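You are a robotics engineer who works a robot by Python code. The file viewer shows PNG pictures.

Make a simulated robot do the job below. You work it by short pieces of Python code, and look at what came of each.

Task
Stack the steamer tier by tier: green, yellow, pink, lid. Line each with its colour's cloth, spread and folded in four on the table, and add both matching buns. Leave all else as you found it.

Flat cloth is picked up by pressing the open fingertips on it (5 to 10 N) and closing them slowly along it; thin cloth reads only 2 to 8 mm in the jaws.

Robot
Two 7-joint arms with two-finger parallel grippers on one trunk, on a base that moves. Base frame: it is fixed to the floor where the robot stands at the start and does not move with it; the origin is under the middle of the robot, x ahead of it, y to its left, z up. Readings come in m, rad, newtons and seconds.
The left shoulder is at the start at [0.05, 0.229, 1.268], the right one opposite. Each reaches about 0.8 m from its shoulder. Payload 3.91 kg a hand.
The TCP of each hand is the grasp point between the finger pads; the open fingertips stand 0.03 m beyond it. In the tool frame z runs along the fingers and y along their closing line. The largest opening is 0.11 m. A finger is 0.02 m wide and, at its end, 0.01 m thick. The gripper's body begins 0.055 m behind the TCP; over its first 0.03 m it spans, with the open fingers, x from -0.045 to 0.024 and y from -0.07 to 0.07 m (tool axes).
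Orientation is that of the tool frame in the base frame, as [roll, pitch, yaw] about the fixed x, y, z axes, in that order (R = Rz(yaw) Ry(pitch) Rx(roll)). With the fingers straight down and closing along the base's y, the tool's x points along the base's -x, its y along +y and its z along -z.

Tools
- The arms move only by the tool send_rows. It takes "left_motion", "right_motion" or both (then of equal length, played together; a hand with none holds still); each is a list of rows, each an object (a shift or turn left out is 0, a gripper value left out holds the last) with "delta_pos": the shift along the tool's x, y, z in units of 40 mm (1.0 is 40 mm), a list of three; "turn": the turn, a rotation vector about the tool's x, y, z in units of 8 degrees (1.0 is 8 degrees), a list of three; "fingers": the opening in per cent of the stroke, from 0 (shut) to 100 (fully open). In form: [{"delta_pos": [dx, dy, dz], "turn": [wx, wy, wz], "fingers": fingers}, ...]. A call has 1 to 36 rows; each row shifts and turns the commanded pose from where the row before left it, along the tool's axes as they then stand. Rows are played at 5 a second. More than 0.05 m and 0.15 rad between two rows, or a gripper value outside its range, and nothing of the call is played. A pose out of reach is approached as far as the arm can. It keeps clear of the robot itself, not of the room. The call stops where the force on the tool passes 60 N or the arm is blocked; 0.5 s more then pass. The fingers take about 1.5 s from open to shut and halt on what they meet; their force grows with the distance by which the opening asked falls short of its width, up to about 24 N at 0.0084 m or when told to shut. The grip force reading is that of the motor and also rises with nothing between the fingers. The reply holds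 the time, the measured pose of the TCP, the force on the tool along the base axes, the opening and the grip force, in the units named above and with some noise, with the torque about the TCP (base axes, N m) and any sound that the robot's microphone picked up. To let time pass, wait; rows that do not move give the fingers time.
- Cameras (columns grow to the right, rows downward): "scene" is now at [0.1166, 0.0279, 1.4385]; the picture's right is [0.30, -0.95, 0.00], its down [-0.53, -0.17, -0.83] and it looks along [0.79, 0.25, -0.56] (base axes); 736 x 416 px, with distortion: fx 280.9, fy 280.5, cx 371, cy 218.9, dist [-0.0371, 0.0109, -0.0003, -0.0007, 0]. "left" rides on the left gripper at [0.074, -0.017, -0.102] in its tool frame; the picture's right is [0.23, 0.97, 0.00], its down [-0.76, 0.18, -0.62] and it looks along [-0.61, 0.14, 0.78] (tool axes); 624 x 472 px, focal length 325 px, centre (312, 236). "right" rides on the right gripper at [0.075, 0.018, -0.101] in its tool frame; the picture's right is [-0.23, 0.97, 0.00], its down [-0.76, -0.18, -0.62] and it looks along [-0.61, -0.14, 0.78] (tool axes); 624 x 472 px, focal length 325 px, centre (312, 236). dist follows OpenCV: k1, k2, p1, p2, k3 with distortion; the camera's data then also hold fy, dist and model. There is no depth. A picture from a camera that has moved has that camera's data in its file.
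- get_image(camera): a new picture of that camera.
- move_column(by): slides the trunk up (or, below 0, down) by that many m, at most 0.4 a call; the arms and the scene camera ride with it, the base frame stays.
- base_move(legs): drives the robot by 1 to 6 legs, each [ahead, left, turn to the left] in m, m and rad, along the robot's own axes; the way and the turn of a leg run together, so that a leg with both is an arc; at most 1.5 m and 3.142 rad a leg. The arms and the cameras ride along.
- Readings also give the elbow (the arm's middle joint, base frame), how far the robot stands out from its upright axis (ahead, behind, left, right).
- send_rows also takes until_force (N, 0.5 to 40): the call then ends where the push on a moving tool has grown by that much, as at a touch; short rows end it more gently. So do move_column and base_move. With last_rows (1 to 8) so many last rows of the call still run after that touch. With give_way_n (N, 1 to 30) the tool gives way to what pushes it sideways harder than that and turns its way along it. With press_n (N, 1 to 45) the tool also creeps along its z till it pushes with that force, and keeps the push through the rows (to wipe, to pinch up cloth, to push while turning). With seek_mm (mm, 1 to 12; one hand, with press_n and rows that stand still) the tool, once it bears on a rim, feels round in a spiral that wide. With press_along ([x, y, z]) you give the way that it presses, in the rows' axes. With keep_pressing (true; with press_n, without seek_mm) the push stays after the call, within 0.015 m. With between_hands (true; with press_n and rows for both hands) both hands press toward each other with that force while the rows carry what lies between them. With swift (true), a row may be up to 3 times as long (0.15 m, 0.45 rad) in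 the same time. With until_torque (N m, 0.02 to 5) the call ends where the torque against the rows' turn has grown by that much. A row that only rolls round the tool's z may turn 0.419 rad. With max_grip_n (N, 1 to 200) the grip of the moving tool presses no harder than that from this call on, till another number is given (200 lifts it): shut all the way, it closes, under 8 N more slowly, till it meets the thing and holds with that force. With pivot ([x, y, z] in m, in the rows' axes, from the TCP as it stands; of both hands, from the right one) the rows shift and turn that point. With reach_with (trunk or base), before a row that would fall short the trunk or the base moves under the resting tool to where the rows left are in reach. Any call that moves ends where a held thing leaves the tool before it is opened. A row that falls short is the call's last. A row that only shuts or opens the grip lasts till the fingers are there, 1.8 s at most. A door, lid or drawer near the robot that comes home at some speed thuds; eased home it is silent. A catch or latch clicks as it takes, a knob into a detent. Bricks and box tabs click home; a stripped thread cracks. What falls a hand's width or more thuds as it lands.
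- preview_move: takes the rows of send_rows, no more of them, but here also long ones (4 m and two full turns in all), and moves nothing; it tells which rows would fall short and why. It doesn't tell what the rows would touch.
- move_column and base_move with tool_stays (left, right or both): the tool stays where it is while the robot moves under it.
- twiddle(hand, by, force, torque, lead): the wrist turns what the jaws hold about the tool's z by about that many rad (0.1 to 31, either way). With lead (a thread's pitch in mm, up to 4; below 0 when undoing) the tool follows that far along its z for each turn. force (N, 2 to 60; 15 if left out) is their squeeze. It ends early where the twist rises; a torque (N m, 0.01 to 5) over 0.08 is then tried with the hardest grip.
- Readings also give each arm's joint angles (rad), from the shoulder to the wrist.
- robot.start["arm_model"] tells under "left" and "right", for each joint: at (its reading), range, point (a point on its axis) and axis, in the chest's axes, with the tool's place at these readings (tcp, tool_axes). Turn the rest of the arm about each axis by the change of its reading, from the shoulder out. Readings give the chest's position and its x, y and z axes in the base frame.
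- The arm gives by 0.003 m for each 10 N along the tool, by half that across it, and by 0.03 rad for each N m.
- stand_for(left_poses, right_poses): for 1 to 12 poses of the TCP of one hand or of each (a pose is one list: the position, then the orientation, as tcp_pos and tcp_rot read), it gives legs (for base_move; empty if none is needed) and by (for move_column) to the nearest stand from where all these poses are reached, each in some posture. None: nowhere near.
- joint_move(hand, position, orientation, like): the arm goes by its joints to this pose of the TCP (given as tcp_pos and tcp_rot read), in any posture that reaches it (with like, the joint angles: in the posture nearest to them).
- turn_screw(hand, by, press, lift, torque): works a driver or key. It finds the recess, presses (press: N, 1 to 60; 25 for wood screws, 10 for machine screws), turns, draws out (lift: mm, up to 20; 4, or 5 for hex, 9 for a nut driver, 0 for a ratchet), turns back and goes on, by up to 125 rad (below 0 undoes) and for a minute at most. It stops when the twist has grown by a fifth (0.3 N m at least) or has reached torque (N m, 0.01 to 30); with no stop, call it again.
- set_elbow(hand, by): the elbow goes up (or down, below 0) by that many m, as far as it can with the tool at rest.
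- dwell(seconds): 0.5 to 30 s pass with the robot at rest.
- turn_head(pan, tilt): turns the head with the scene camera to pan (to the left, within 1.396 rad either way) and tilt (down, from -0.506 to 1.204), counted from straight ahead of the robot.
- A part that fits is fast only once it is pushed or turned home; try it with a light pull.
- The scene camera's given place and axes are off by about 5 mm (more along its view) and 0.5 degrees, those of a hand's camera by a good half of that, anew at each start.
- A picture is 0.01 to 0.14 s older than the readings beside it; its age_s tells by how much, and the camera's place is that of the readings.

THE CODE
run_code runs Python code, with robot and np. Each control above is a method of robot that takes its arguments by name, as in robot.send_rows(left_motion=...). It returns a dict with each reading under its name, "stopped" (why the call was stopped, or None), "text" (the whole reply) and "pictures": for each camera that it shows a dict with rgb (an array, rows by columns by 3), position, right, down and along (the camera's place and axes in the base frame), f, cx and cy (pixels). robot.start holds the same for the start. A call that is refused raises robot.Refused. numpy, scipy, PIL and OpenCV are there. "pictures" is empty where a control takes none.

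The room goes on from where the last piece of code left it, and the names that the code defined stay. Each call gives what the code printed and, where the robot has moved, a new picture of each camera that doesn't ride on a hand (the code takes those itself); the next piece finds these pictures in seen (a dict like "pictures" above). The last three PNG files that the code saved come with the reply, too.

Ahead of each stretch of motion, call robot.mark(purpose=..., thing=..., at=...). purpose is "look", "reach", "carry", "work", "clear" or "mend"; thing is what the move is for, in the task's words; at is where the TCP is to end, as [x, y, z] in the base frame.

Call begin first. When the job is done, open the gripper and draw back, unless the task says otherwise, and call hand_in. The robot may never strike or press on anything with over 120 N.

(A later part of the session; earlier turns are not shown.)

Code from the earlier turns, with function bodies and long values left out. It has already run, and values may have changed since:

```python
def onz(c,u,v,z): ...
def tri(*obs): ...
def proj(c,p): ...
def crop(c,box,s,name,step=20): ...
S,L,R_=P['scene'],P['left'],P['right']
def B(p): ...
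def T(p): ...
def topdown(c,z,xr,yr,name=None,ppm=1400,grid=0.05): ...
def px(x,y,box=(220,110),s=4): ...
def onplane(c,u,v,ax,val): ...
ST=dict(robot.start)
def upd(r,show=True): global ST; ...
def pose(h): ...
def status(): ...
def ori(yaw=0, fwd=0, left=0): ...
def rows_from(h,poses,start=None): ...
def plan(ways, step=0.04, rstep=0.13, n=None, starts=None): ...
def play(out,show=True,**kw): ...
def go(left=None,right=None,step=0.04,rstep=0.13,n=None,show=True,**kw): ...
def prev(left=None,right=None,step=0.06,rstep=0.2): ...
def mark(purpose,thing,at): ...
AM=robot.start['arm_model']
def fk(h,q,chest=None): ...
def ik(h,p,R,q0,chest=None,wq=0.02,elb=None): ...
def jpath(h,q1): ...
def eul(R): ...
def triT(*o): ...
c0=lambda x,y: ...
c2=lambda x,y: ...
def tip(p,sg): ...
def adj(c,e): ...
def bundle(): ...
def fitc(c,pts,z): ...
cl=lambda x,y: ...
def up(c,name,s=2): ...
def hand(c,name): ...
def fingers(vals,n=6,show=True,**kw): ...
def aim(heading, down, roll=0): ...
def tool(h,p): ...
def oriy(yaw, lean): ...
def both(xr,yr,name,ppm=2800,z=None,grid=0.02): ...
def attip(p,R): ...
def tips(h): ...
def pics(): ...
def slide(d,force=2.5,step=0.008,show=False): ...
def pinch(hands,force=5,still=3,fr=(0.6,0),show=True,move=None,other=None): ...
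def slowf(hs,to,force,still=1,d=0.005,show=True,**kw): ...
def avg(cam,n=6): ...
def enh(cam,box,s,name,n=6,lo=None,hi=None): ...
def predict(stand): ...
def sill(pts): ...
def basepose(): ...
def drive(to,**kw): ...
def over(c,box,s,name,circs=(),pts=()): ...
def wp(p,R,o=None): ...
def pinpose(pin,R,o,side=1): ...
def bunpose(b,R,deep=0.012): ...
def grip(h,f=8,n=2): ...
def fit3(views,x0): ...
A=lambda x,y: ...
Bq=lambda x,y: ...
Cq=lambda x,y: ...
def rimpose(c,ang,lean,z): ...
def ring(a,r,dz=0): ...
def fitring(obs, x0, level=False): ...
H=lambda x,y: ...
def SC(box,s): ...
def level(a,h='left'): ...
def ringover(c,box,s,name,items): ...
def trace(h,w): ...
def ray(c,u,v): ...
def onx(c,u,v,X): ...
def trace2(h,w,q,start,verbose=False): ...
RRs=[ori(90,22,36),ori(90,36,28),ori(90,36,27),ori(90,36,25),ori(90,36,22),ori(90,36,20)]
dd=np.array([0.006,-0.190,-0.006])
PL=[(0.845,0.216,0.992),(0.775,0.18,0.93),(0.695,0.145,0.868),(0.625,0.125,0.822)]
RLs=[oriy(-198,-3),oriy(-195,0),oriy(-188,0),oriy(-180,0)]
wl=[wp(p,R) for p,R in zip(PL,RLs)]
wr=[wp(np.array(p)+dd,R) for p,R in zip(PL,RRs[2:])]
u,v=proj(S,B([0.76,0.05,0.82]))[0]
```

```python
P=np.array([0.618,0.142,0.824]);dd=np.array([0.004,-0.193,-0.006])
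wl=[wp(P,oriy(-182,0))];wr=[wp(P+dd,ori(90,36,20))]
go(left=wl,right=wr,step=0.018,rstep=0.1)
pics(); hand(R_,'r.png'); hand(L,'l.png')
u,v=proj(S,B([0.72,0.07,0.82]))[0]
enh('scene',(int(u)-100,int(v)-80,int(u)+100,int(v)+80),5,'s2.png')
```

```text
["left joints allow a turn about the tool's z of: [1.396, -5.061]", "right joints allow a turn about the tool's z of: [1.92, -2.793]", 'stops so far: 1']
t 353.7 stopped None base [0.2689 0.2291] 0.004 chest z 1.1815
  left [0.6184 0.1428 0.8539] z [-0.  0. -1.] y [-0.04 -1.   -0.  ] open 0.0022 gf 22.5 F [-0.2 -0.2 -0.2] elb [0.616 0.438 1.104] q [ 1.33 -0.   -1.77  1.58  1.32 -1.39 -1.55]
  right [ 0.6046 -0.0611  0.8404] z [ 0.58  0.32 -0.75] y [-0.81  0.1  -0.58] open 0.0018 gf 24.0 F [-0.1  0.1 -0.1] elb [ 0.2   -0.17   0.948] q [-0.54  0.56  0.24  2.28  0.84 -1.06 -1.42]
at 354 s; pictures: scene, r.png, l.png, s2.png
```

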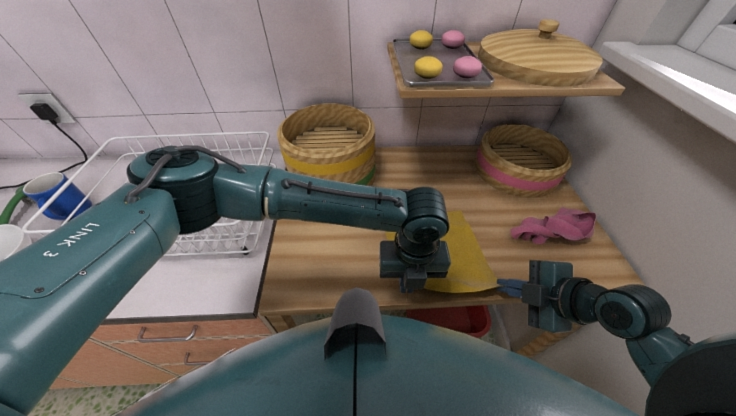

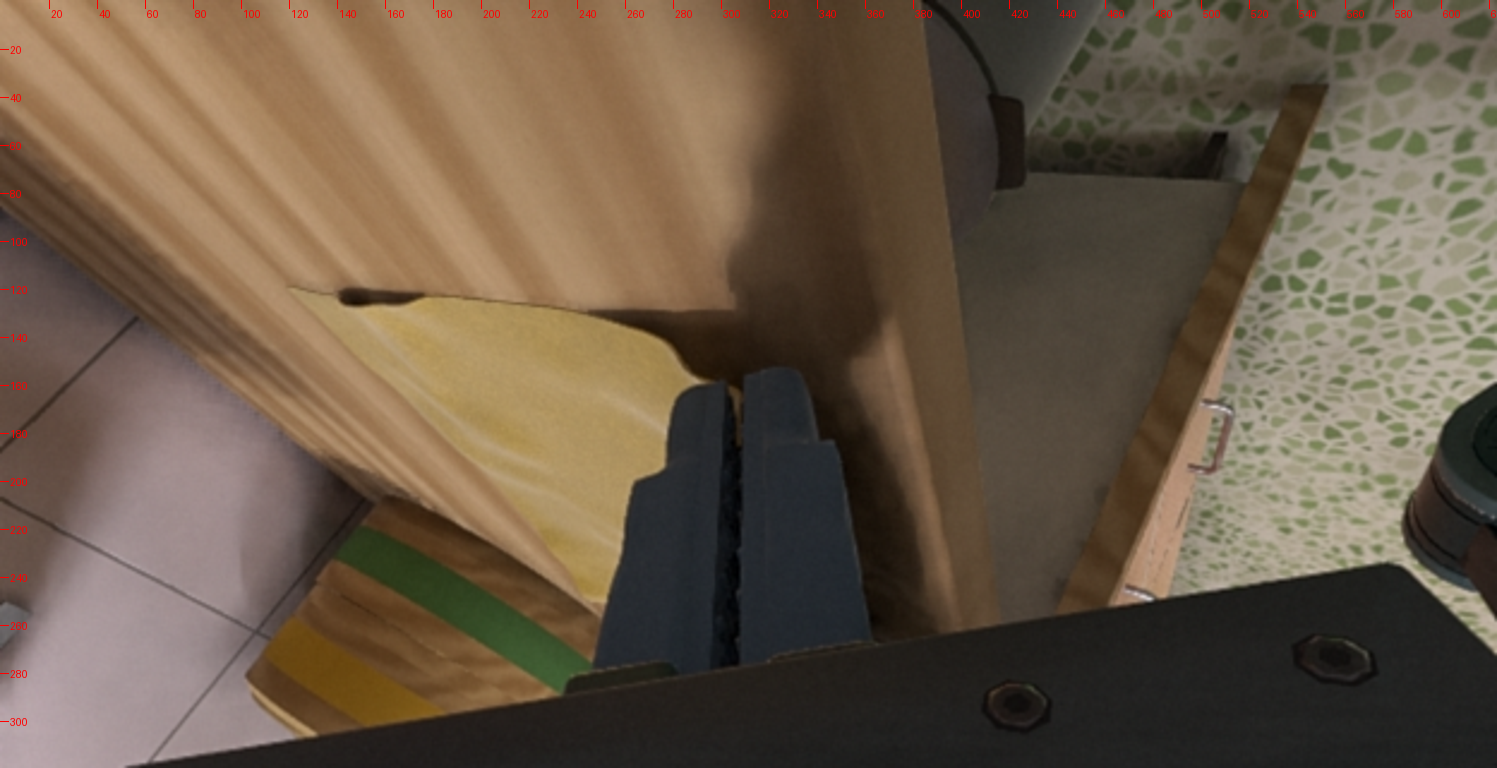

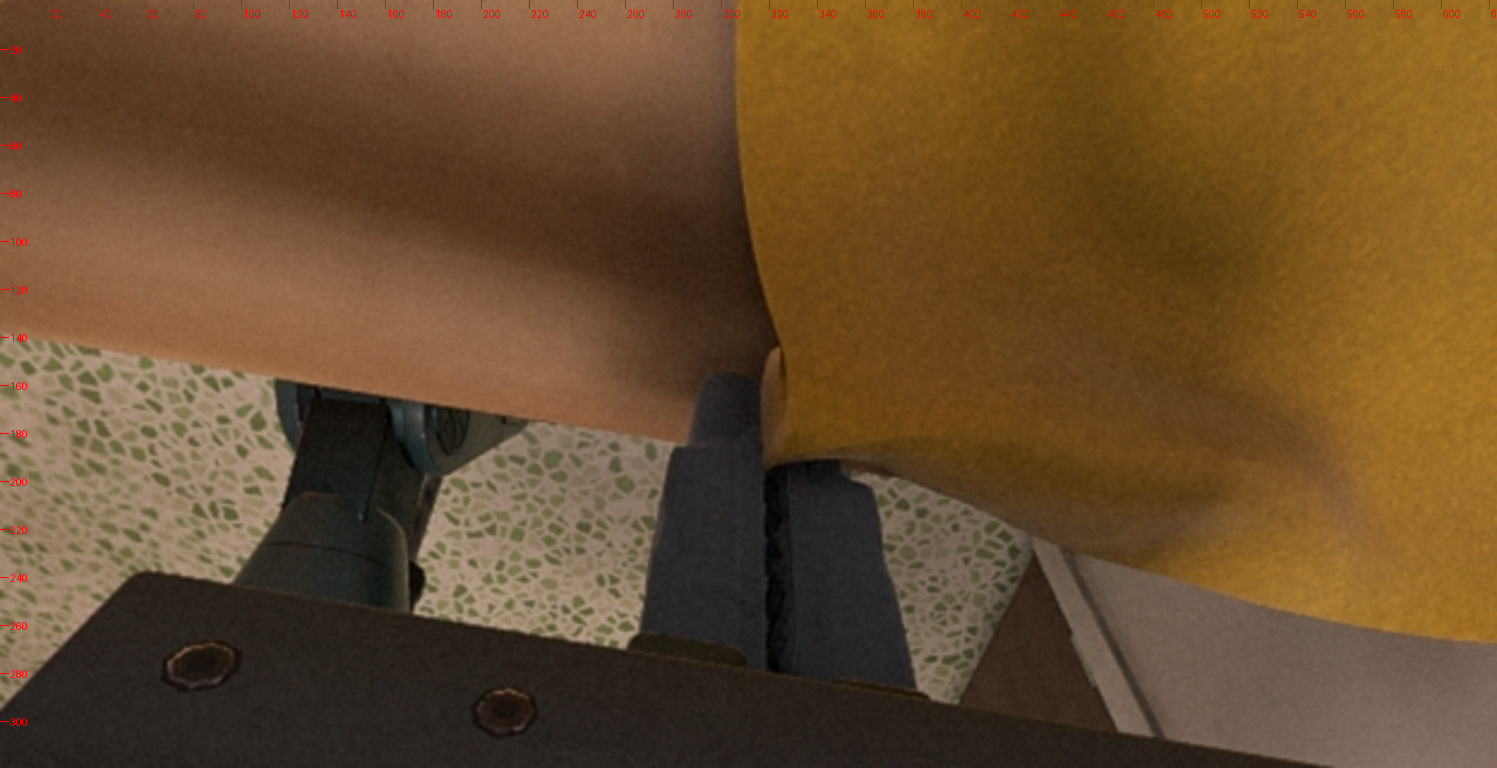

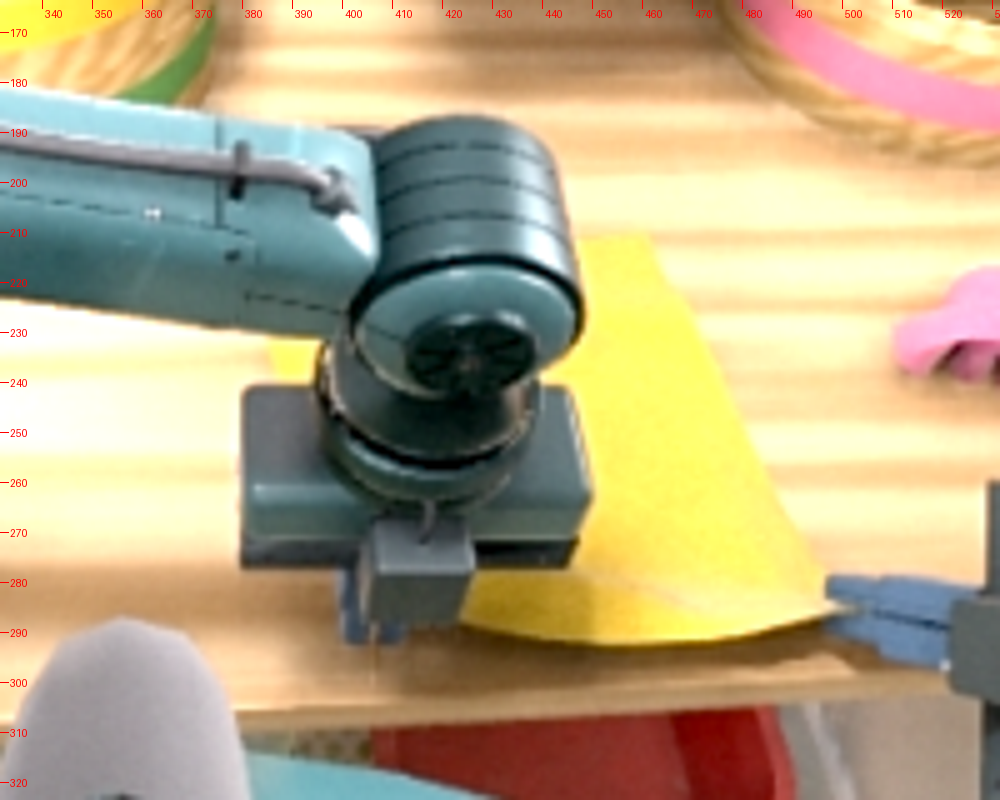

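```python
for uv in((461,211),(386,231),(387,237),(497,281),(460,292)):
    print(uv,T(onz(S,*uv,0.80)).round(3))
for uv in((120,119),(175,170),(240,240),(250,251)):
    print('R',uv,T(onz(R_,*uv,0.80)).round(3))
print('L',T(onz(L,307,0,0.81)).round(3))
enh('right',(100,100,280,280),5,'r.png',lo=60,hi=230)
```

```text
(461, 211) [ 0.834 -0.03   0.8  ]
(386, 231) [0.779 0.167 0.8  ]
(387, 237) [0.762 0.166 0.8  ]
(497, 281) [ 0.635 -0.056  0.8  ]
(460, 292) [0.614 0.029 0.8  ]
R (120, 119) [ 0.823 -0.043  0.8  ]
R (175, 170) [0.814 0.017 0.8  ]
R (240, 240) [0.827 0.161 0.8  ]
R (250, 251) [0.831 0.195 0.8  ]
L [0.683 0.158 0.81 ]
at 354 s; pictures: r.png
```

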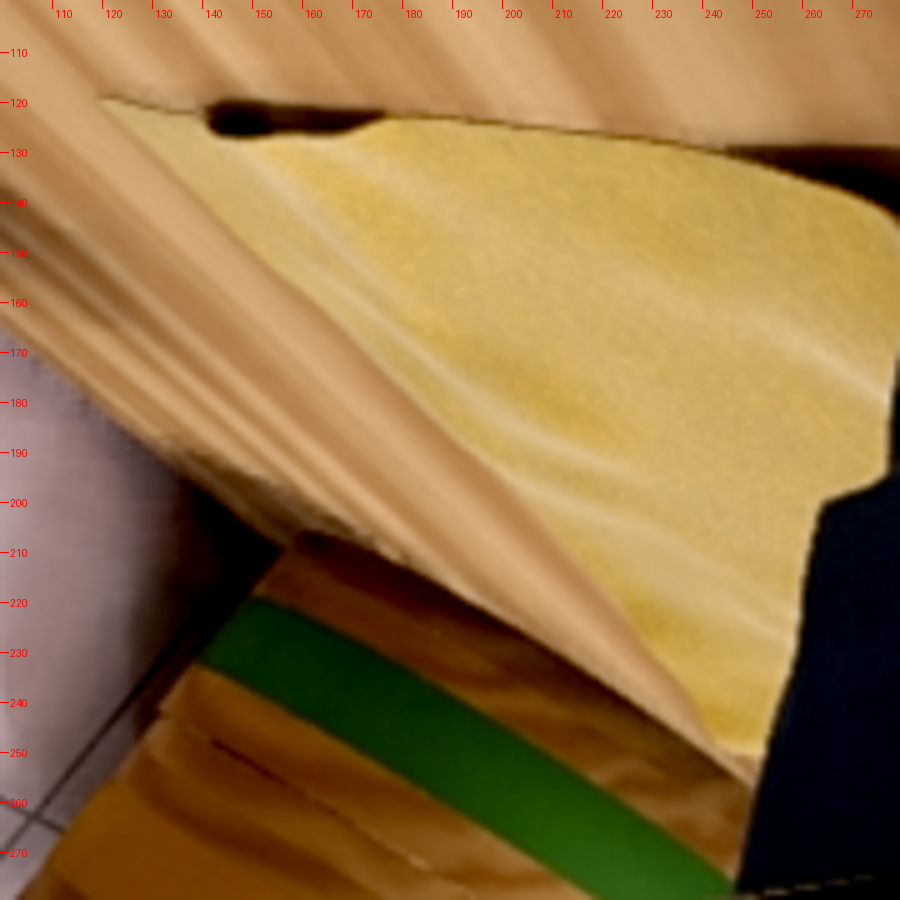

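```python
mark('clear','yellow cloth',[0.70,0.20,0.93])
go(left=[wp([0.622,0.138,0.846],oriy(-180,0))],step=0.015,show=False)
upd(robot.send_rows(left_motion=[{'fingers':30}]),False)
go(left=[wp([0.62,0.145,0.875],oriy(-175,0),0.035),wp([0.70,0.215,0.90],oriy(-90,5),0.035)],step=0.03,rstep=0.14)
pics(); hand(L,'l.png')
topdown(S,0.80,(0.56,0.92),(-0.14,0.30),'td.png',2400,0.02)
```

```text
["left joints allow a turn about the tool's z of: [1.396, -4.887]", 'stops so far: 1']
["left joints allow a turn about the tool's z of: [2.793, -3.491]", 'stops so far: 1']
t 358.7 stopped None base [0.2689 0.2291] 0.004 chest z 1.1813
  left [0.6997 0.2176 0.9306] z [ 0.   -0.09 -1.  ] y [1.   0.01 0.  ] open 0.0362 gf 0.2 F [-0.4 -0.3 -0.2] elb [0.614 0.523 1.126] q [ 1.39  0.28 -1.54  1.63  1.41 -1.48 -0.22]
  right [ 0.6047 -0.0612  0.8404] z [ 0.58  0.32 -0.75] y [-0.81  0.1  -0.58] open 0.0018 gf 23.9 F [-0.1  0.2  0. ] elb [ 0.201 -0.167  0.946] q [-0.54  0.55  0.24  2.28  0.84 -1.06 -1.43]
at 359 s; pictures: scene, l.png, td.png
```

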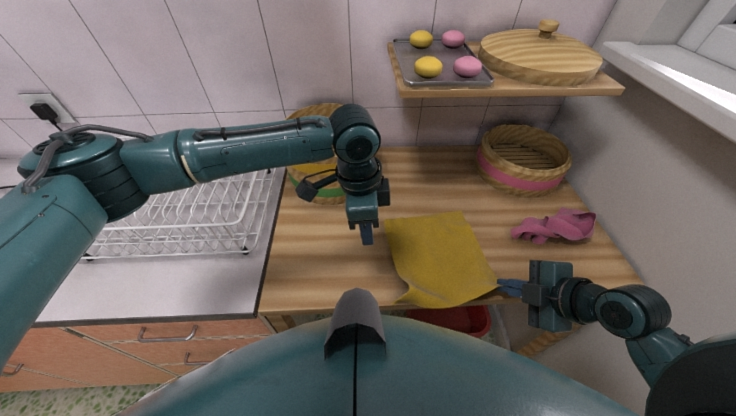

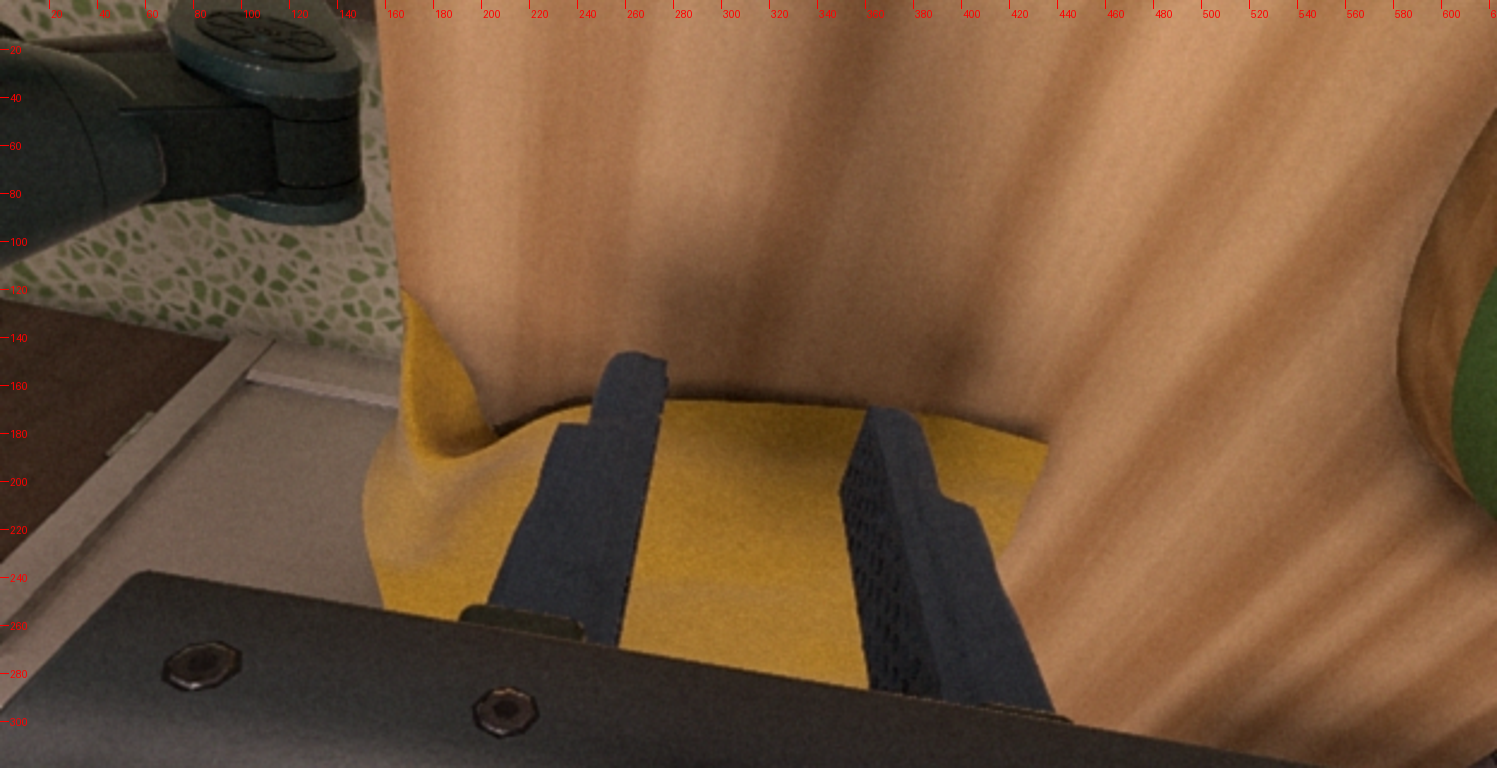

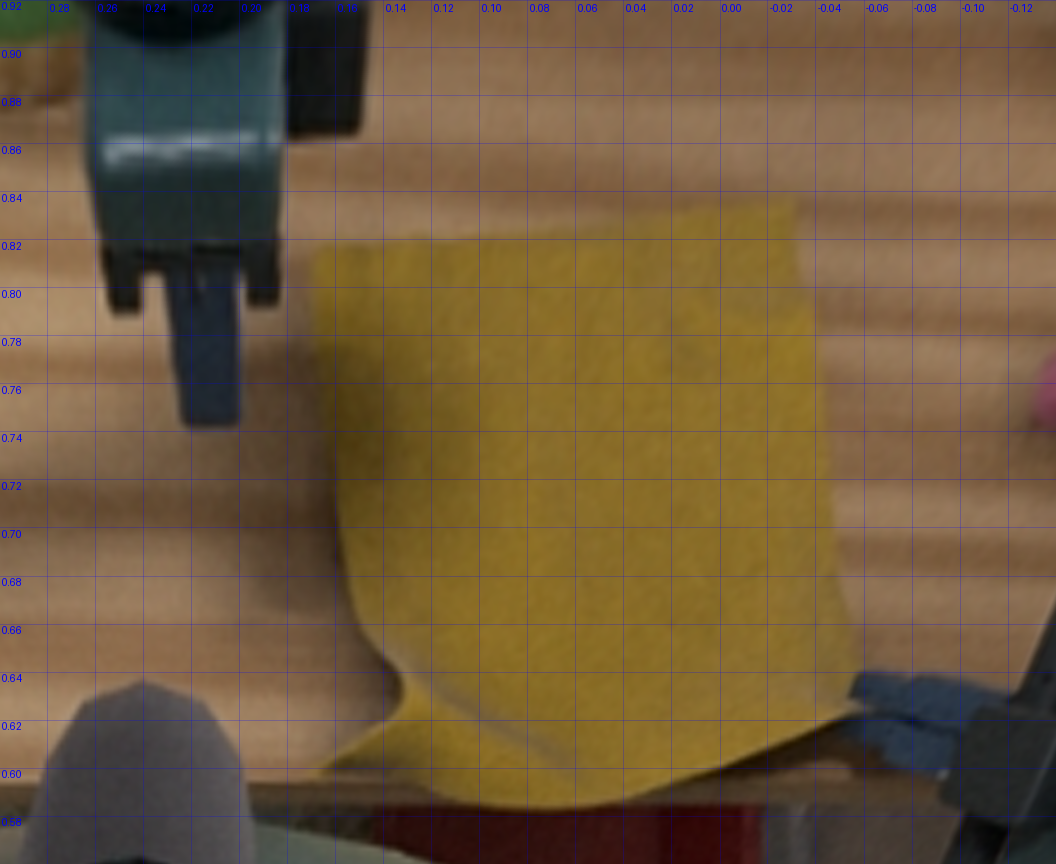

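```python
enh('left',(130,100,270,260),6,'l.png',lo=20,hi=170)
enh('scene',(380,260,470,320),11,'s2.png',lo=30,hi=190)
print(T(L['position']))
```

```text
[0.68   0.2981 1.0286]
at 359 s; pictures: l.png, s2.png
```

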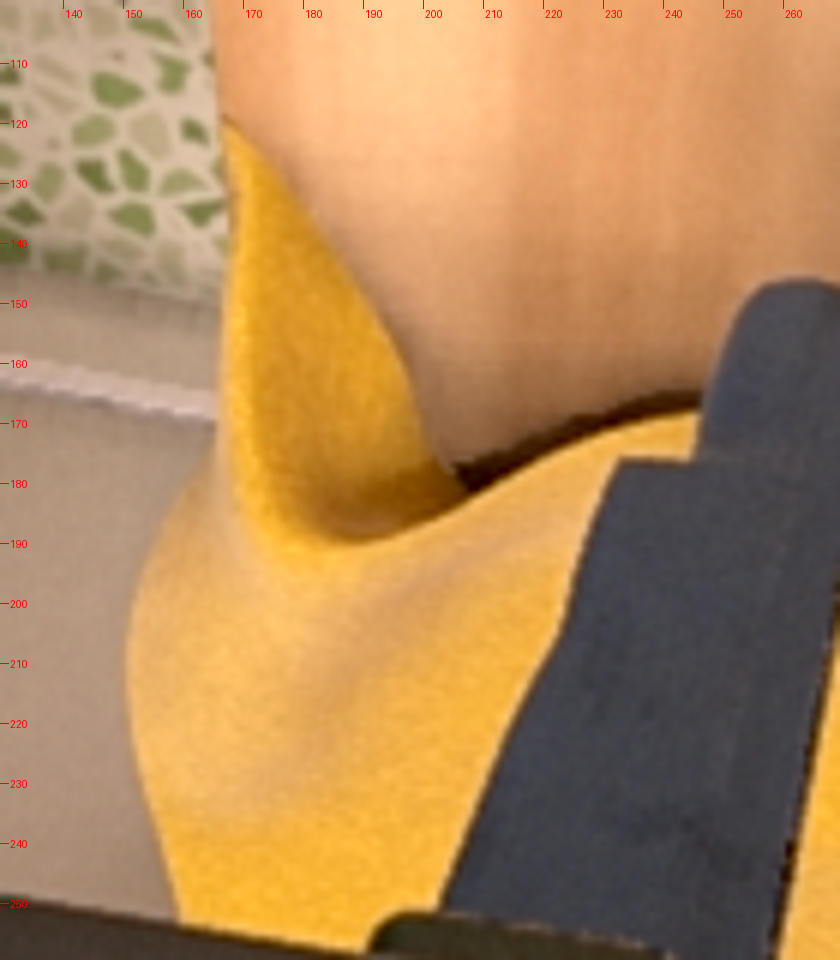

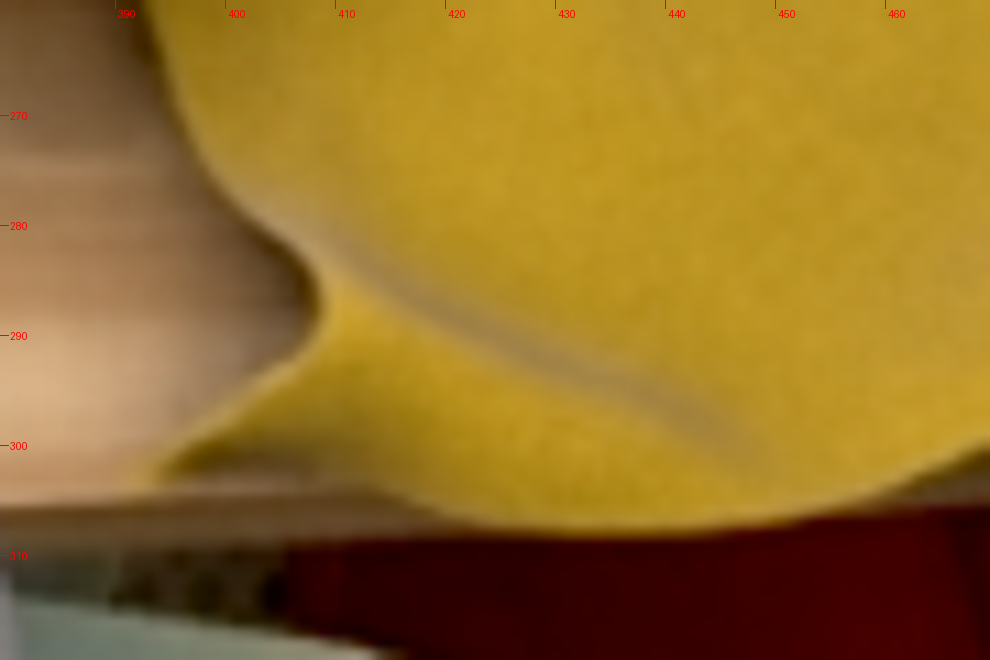

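```python
print('tip',triT((L,166.5,118.5),(S,392,304)),T(onz(L,166.5,118.5,0.799)),T(onz(S,392,304,0.799)))
for s_ in ((398,298),(403,294),(407,291),(409,287)):
    best=min([(triT((L,*l),(S,*s_))[1][0],l) for l in ((168,130),(169,140),(169,150),(169,160),(169,170),(170,180),(175,188),(182,191),(190,189))])
    print(s_,best,triT((L,*best[1]),(S,*s_))[0])
for l in ((180,136),(196,160),(205,178)): print(l,T(onz(L,*l,0.799)))
print('edge',T(onz(L,165,100,0.798)),T(onz(L,163,50,0.798)))
```

```text
tip (array([0.5968, 0.1711, 0.7966]), [0.0015, 0.0015]) [0.5972 0.1739 0.799 ] [0.5967 0.17   0.799 ]
(398, 298) (0.0006, (169, 150)) [0.6024 0.1581 0.8138]
(403, 294) (0.0008, (169, 170)) [0.6053 0.1488 0.8249]
(407, 291) (0.0006, (170, 180)) [0.6078 0.1422 0.8297]
(409, 287) (0.0005, (182, 191)) [0.6161 0.1365 0.8313]
(180, 136) [0.6062 0.162  0.799 ]
(196, 160) [0.6179 0.1438 0.799 ]
(205, 178) [0.6252 0.128  0.799 ]
edge [0.5967 0.1871 0.798 ] [0.5977 0.2197 0.798 ]
at 359 s; pictures: none, as the robot has not moved
```

```python
Rp=oriy(-75,15)
tp=np.array([0.6035,0.160,0.8035])
wl=[wp(tp+[0.012,0.022,0.055],Rp,0.032),wp(tp+[0,0.004,0.015],Rp,0.032),wp(tp,Rp,0.032)]
trace('left',wl)
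mark('reach','yellow cloth',wl[-1][0])
go(left=wl[:2],step=0.02,show=False)
go(left=wl[2:],step=0.008,until_force=3)
pics(); enh('left',(200,60,440,280),4,'l0.png',lo=20,hi=170)
```

```text
left sill 0.547 err 0.0 0.0 end q [ 1.12  0.25 -1.66  1.85  1.   -1.25  0.34] elbow [0.589 0.514 1.046] wrist [0.589 0.215 1.016]
["left joints allow a turn about the tool's z of: [3.665, -3.316]", 'stops so far: 1']
["left joints allow a turn about the tool's z of: [3.84, -3.316]", 'stops so far: 1']
t 361.9 stopped None base [0.2689 0.2291] 0.004 chest z 1.1818
  left [0.601  0.1678 0.8326] z [ 0.06 -0.25 -0.97] y [ 0.97  0.25 -0.  ] open 0.0322 gf 0.1 F [-0.4  0.1 -0.1] elb [0.591 0.515 1.049] q [ 1.13  0.25 -1.68  1.85  1.01 -1.24  0.34]
  right [ 0.6047 -0.0611  0.8404] z [ 0.58  0.32 -0.75] y [-0.81  0.1  -0.58] open 0.0018 gf 23.9 F [-0.1  0.2  0.2] elb [ 0.2   -0.167  0.947] q [-0.54  0.55  0.24  2.27  0.84 -1.06 -1.43]
at 362 s; pictures: scene, l0.png
```

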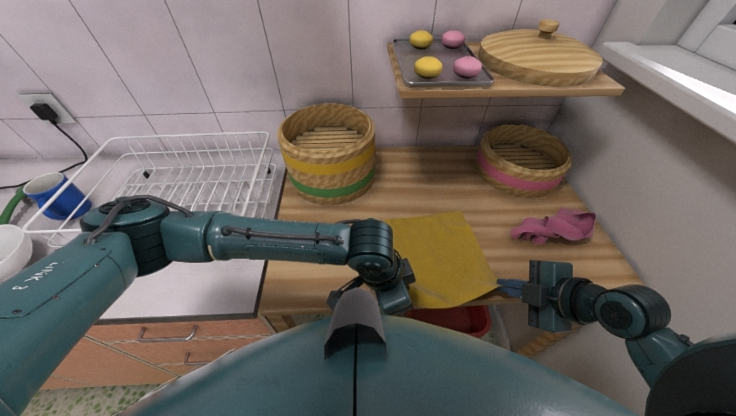

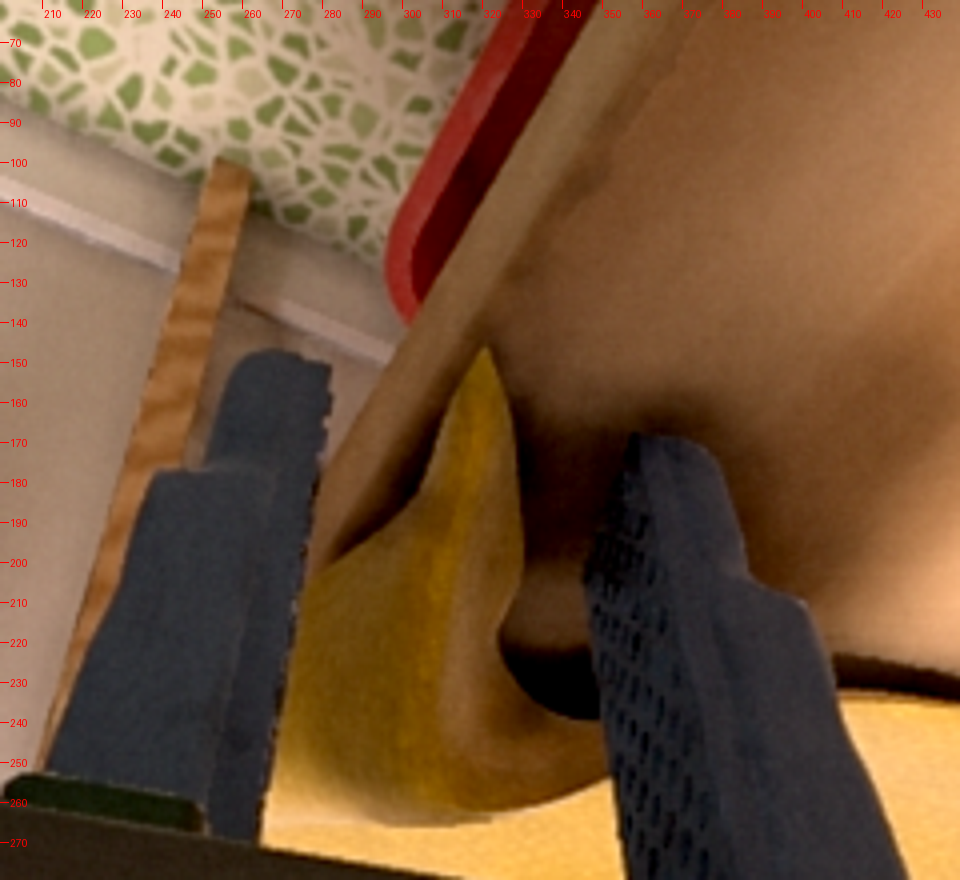

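```python
upd(robot.send_rows(left_motion=[{'fingers':0}]),False)
print(ST['left_opening'],tips('left'),tips('right'),np.linalg.norm(tips('left')-tips('right')))
dd=np.array([0.004,-0.205,0.0])
PL=[(0.625,0.168,0.86),(0.72,0.20,0.98),(0.83,0.222,1.05)]
RLs=[ori(-80,10,-18),ori(-88,22,-25),ori(-90,25,-30)]
RRs=[ori(90,36,20),ori(90,34,25),ori(90,34,30)]
wl=[wp(p,R) for p,R in zip(PL,RLs)];wr=[wp(np.array(p)+dd,R) for p,R in zip(PL,RRs)]
trace('left',wl);trace('right',wr)
if ST['left_opening']>0.001:
    mark('work','yellow cloth',wl[-1][0])
    go(left=wl,right=wr,step=0.028)
    pics(); hand(R_,'r.png'); hand(L,'l.png')
    u,v=proj(S,B([0.83,0.11,0.93]))[0]
    enh('scene',(int(u)-100,int(v)-80,int(u)+100,int(v)+80),5,'s2.png')
```

```text
0.002 [0.6028 0.1601 0.8035] [ 0.622  -0.0514  0.8179] 0.21285298062631963
left sill 0.552 err 0.0 0.0 end q [ 1.5   0.49 -1.35  1.64  1.34 -1.1  -0.41] elbow [0.597 0.587 1.165] wrist [0.741 0.328 1.221]
right sill 0.179 err 0.0 0.0 end q [ 0.73  0.54 -0.17  1.81  1.02 -1.62 -1.07] elbow [ 0.512 -0.156  0.996] wrist [ 0.717 -0.087  1.205]
["left joints allow a turn about the tool's z of: [2.618, -3.491]", "right joints allow a turn about the tool's z of: [4.363, -2.094]", 'stops so far: 1']
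t 366.2 stopped None base [0.2689 0.2291] 0.004 chest z 1.1822
  left [0.8181 0.236  1.0742] z [ 0.41 -0.48 -0.77] y [0.91 0.11 0.41] open 0.002 gf 24.0 F [-0.5  0.2  0. ] elb [0.597 0.587 1.168] q [ 1.51  0.49 -1.36  1.64  1.34 -1.09 -0.41]
  right [0.8184 0.0045 1.07  ] z [ 0.53  0.47 -0.7 ] y [-0.83  0.15 -0.53] open 0.0018 gf 24.1 F [-0.1 -0.3  0. ] elb [ 0.511 -0.159  0.998] q [ 0.74  0.55 -0.19  1.81  1.03 -1.61 -1.06]
at 369 s; pictures: scene, r.png, l.png, s2.png
```

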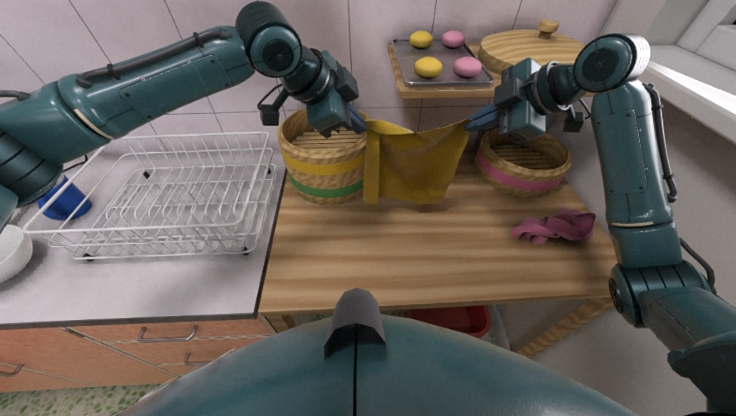

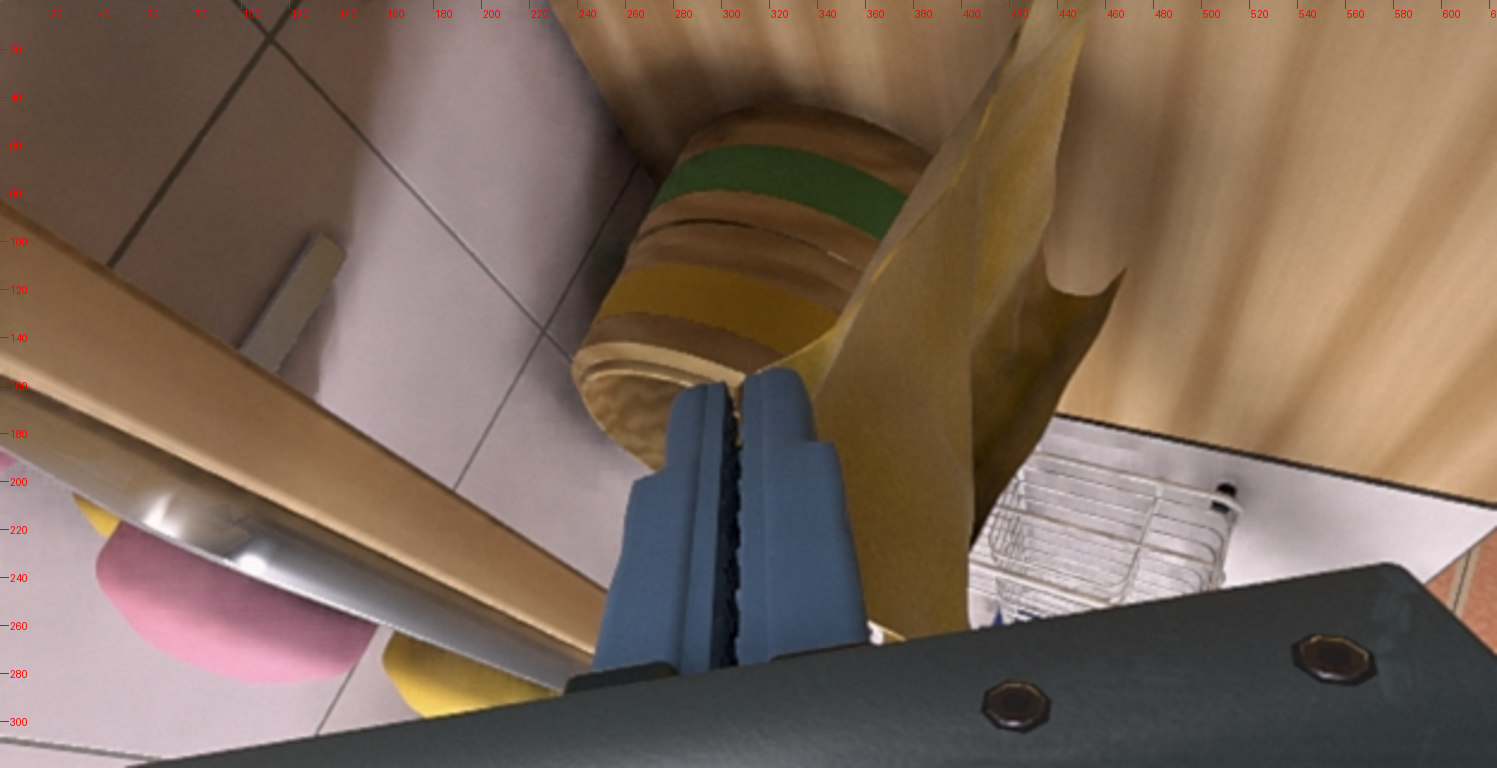

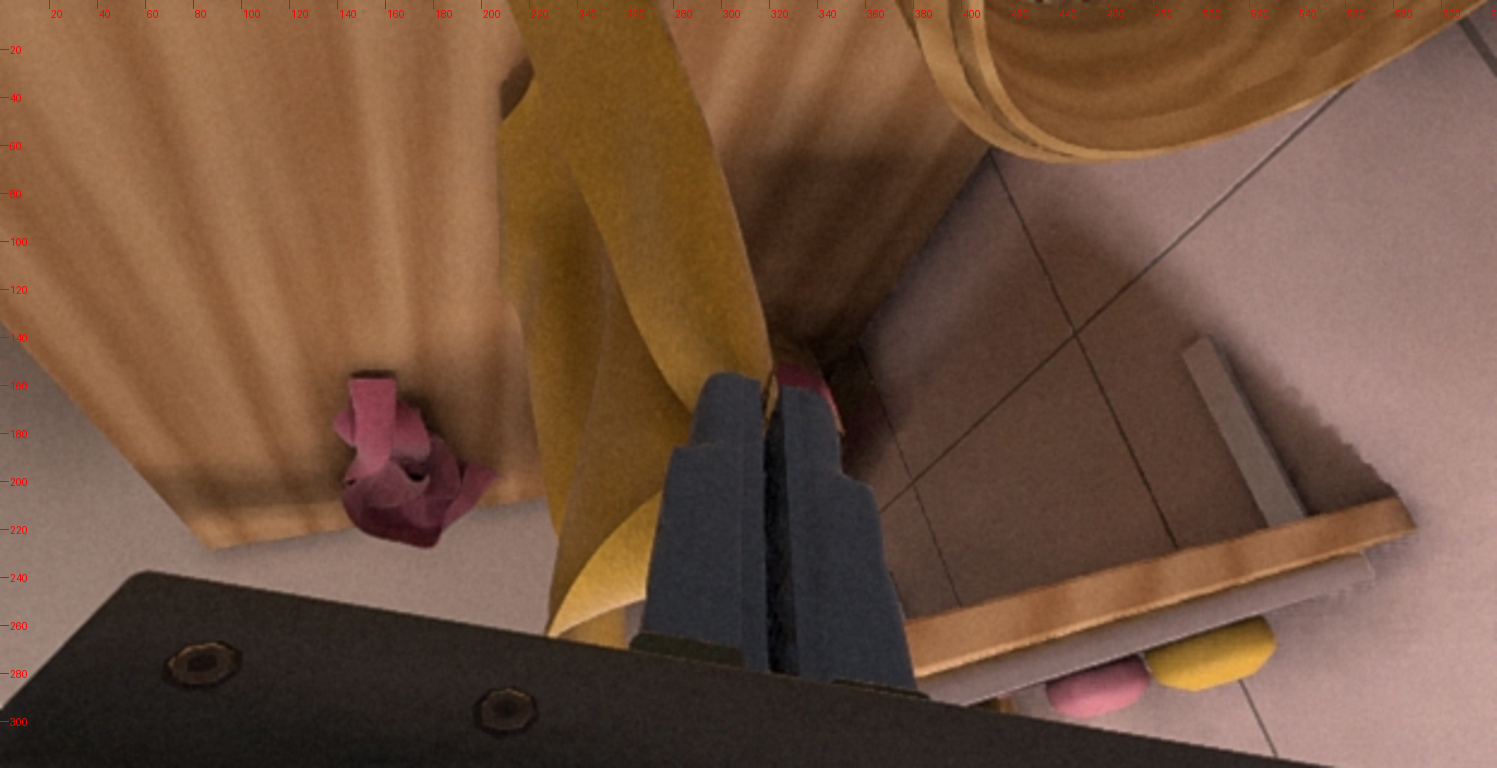

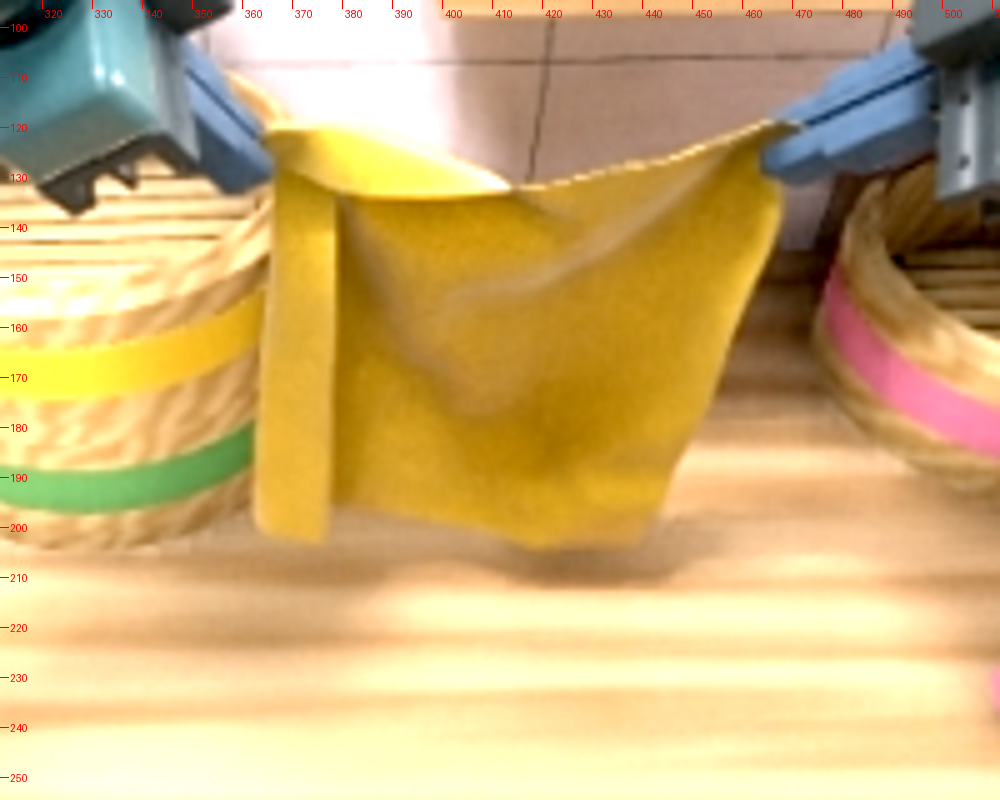

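```python
wl=[wp([0.815,0.295,1.048],oriy(-70,-18))];wr=[wp([0.825,0.083,1.048],ori(90,25,35))]
trace('left',wl);trace('right',wr)
go(left=wl,right=wr,step=0.02,rstep=0.11,show=False)
pl,Rl_=pose('left');pr,Rr_=pose('right')
go(left=[(pl+[0,0.012,0],Rl_,None)],right=[(pr+[0,-0.012,0],Rr_,None)],step=0.003,until_force=1.2)
print(tips('left'),tips('right'),np.linalg.norm(tips('left')-tips('right')))
pics(); hand(R_,'r.png'); hand(L,'l.png')
u,v=proj(S,B([0.82,0.19,0.93]))[0]
enh('scene',(int(u)-100,int(v)-80,int(u)+100,int(v)+80),5,'s2.png')
```

```text
left sill 0.575 err 0.0 0.0 end q [ 1.72  0.   -1.59  0.84  1.57 -1.95 -0.42] elbow [0.623 0.439 1.228] wrist [0.838 0.231 1.257]
right sill 0.197 err 0.0 0.0 end q [ 0.81  0.43 -0.27  1.75  1.07 -1.69 -0.95] elbow [ 0.538 -0.125  1.001] wrist [ 0.738 -0.039  1.209]
["left joints allow a turn about the tool's z of: [2.443, -3.491]", "right joints allow a turn about the tool's z of: [4.189, -2.094]", 'stops so far: 1']
["left joints allow a turn about the tool's z of: [2.443, -3.491]", "right joints allow a turn about the tool's z of: [4.189, -2.094]", 'stops so far: 1', "stopped in row 3 (right hand): the force on the tool changed by as much as was asked; the commanded pose now lies on the row's line, as far along as the tool got"]
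t 372.8 stopped stopped in row 3 (right hand): the force on the tool changed by as much as was asked; the commanded pose now lies on the row's line, as far along as the tool got base [0.2689 0.2291] 0.004 chest z 1.1814
  left [0.8181 0.2867 1.0767] z [-0.11  0.29 -0.95] y [ 0.94  0.34 -0.  ] open 0.002 gf 23.9 F [-0.2 -1.6  0.3] elb [0.621 0.437 1.238] q [ 1.76 -0.   -1.68  0.83  1.65 -1.92 -0.43]
  right [0.8132 0.0654 1.0699] z [ 0.4   0.55 -0.73] y [-0.91  0.13 -0.4 ] open 0.0018 gf 24.0 F [ 0.1  1.3 -0.1] elb [ 0.538 -0.127  1.002] q [ 0.82  0.44 -0.27  1.75  1.08 -1.68 -0.94]
[0.8148 0.2955 1.0482] [0.8251 0.0819 1.0479] 0.21381752275175753
at 374 s; pictures: scene, r.png, l.png, s2.png
```

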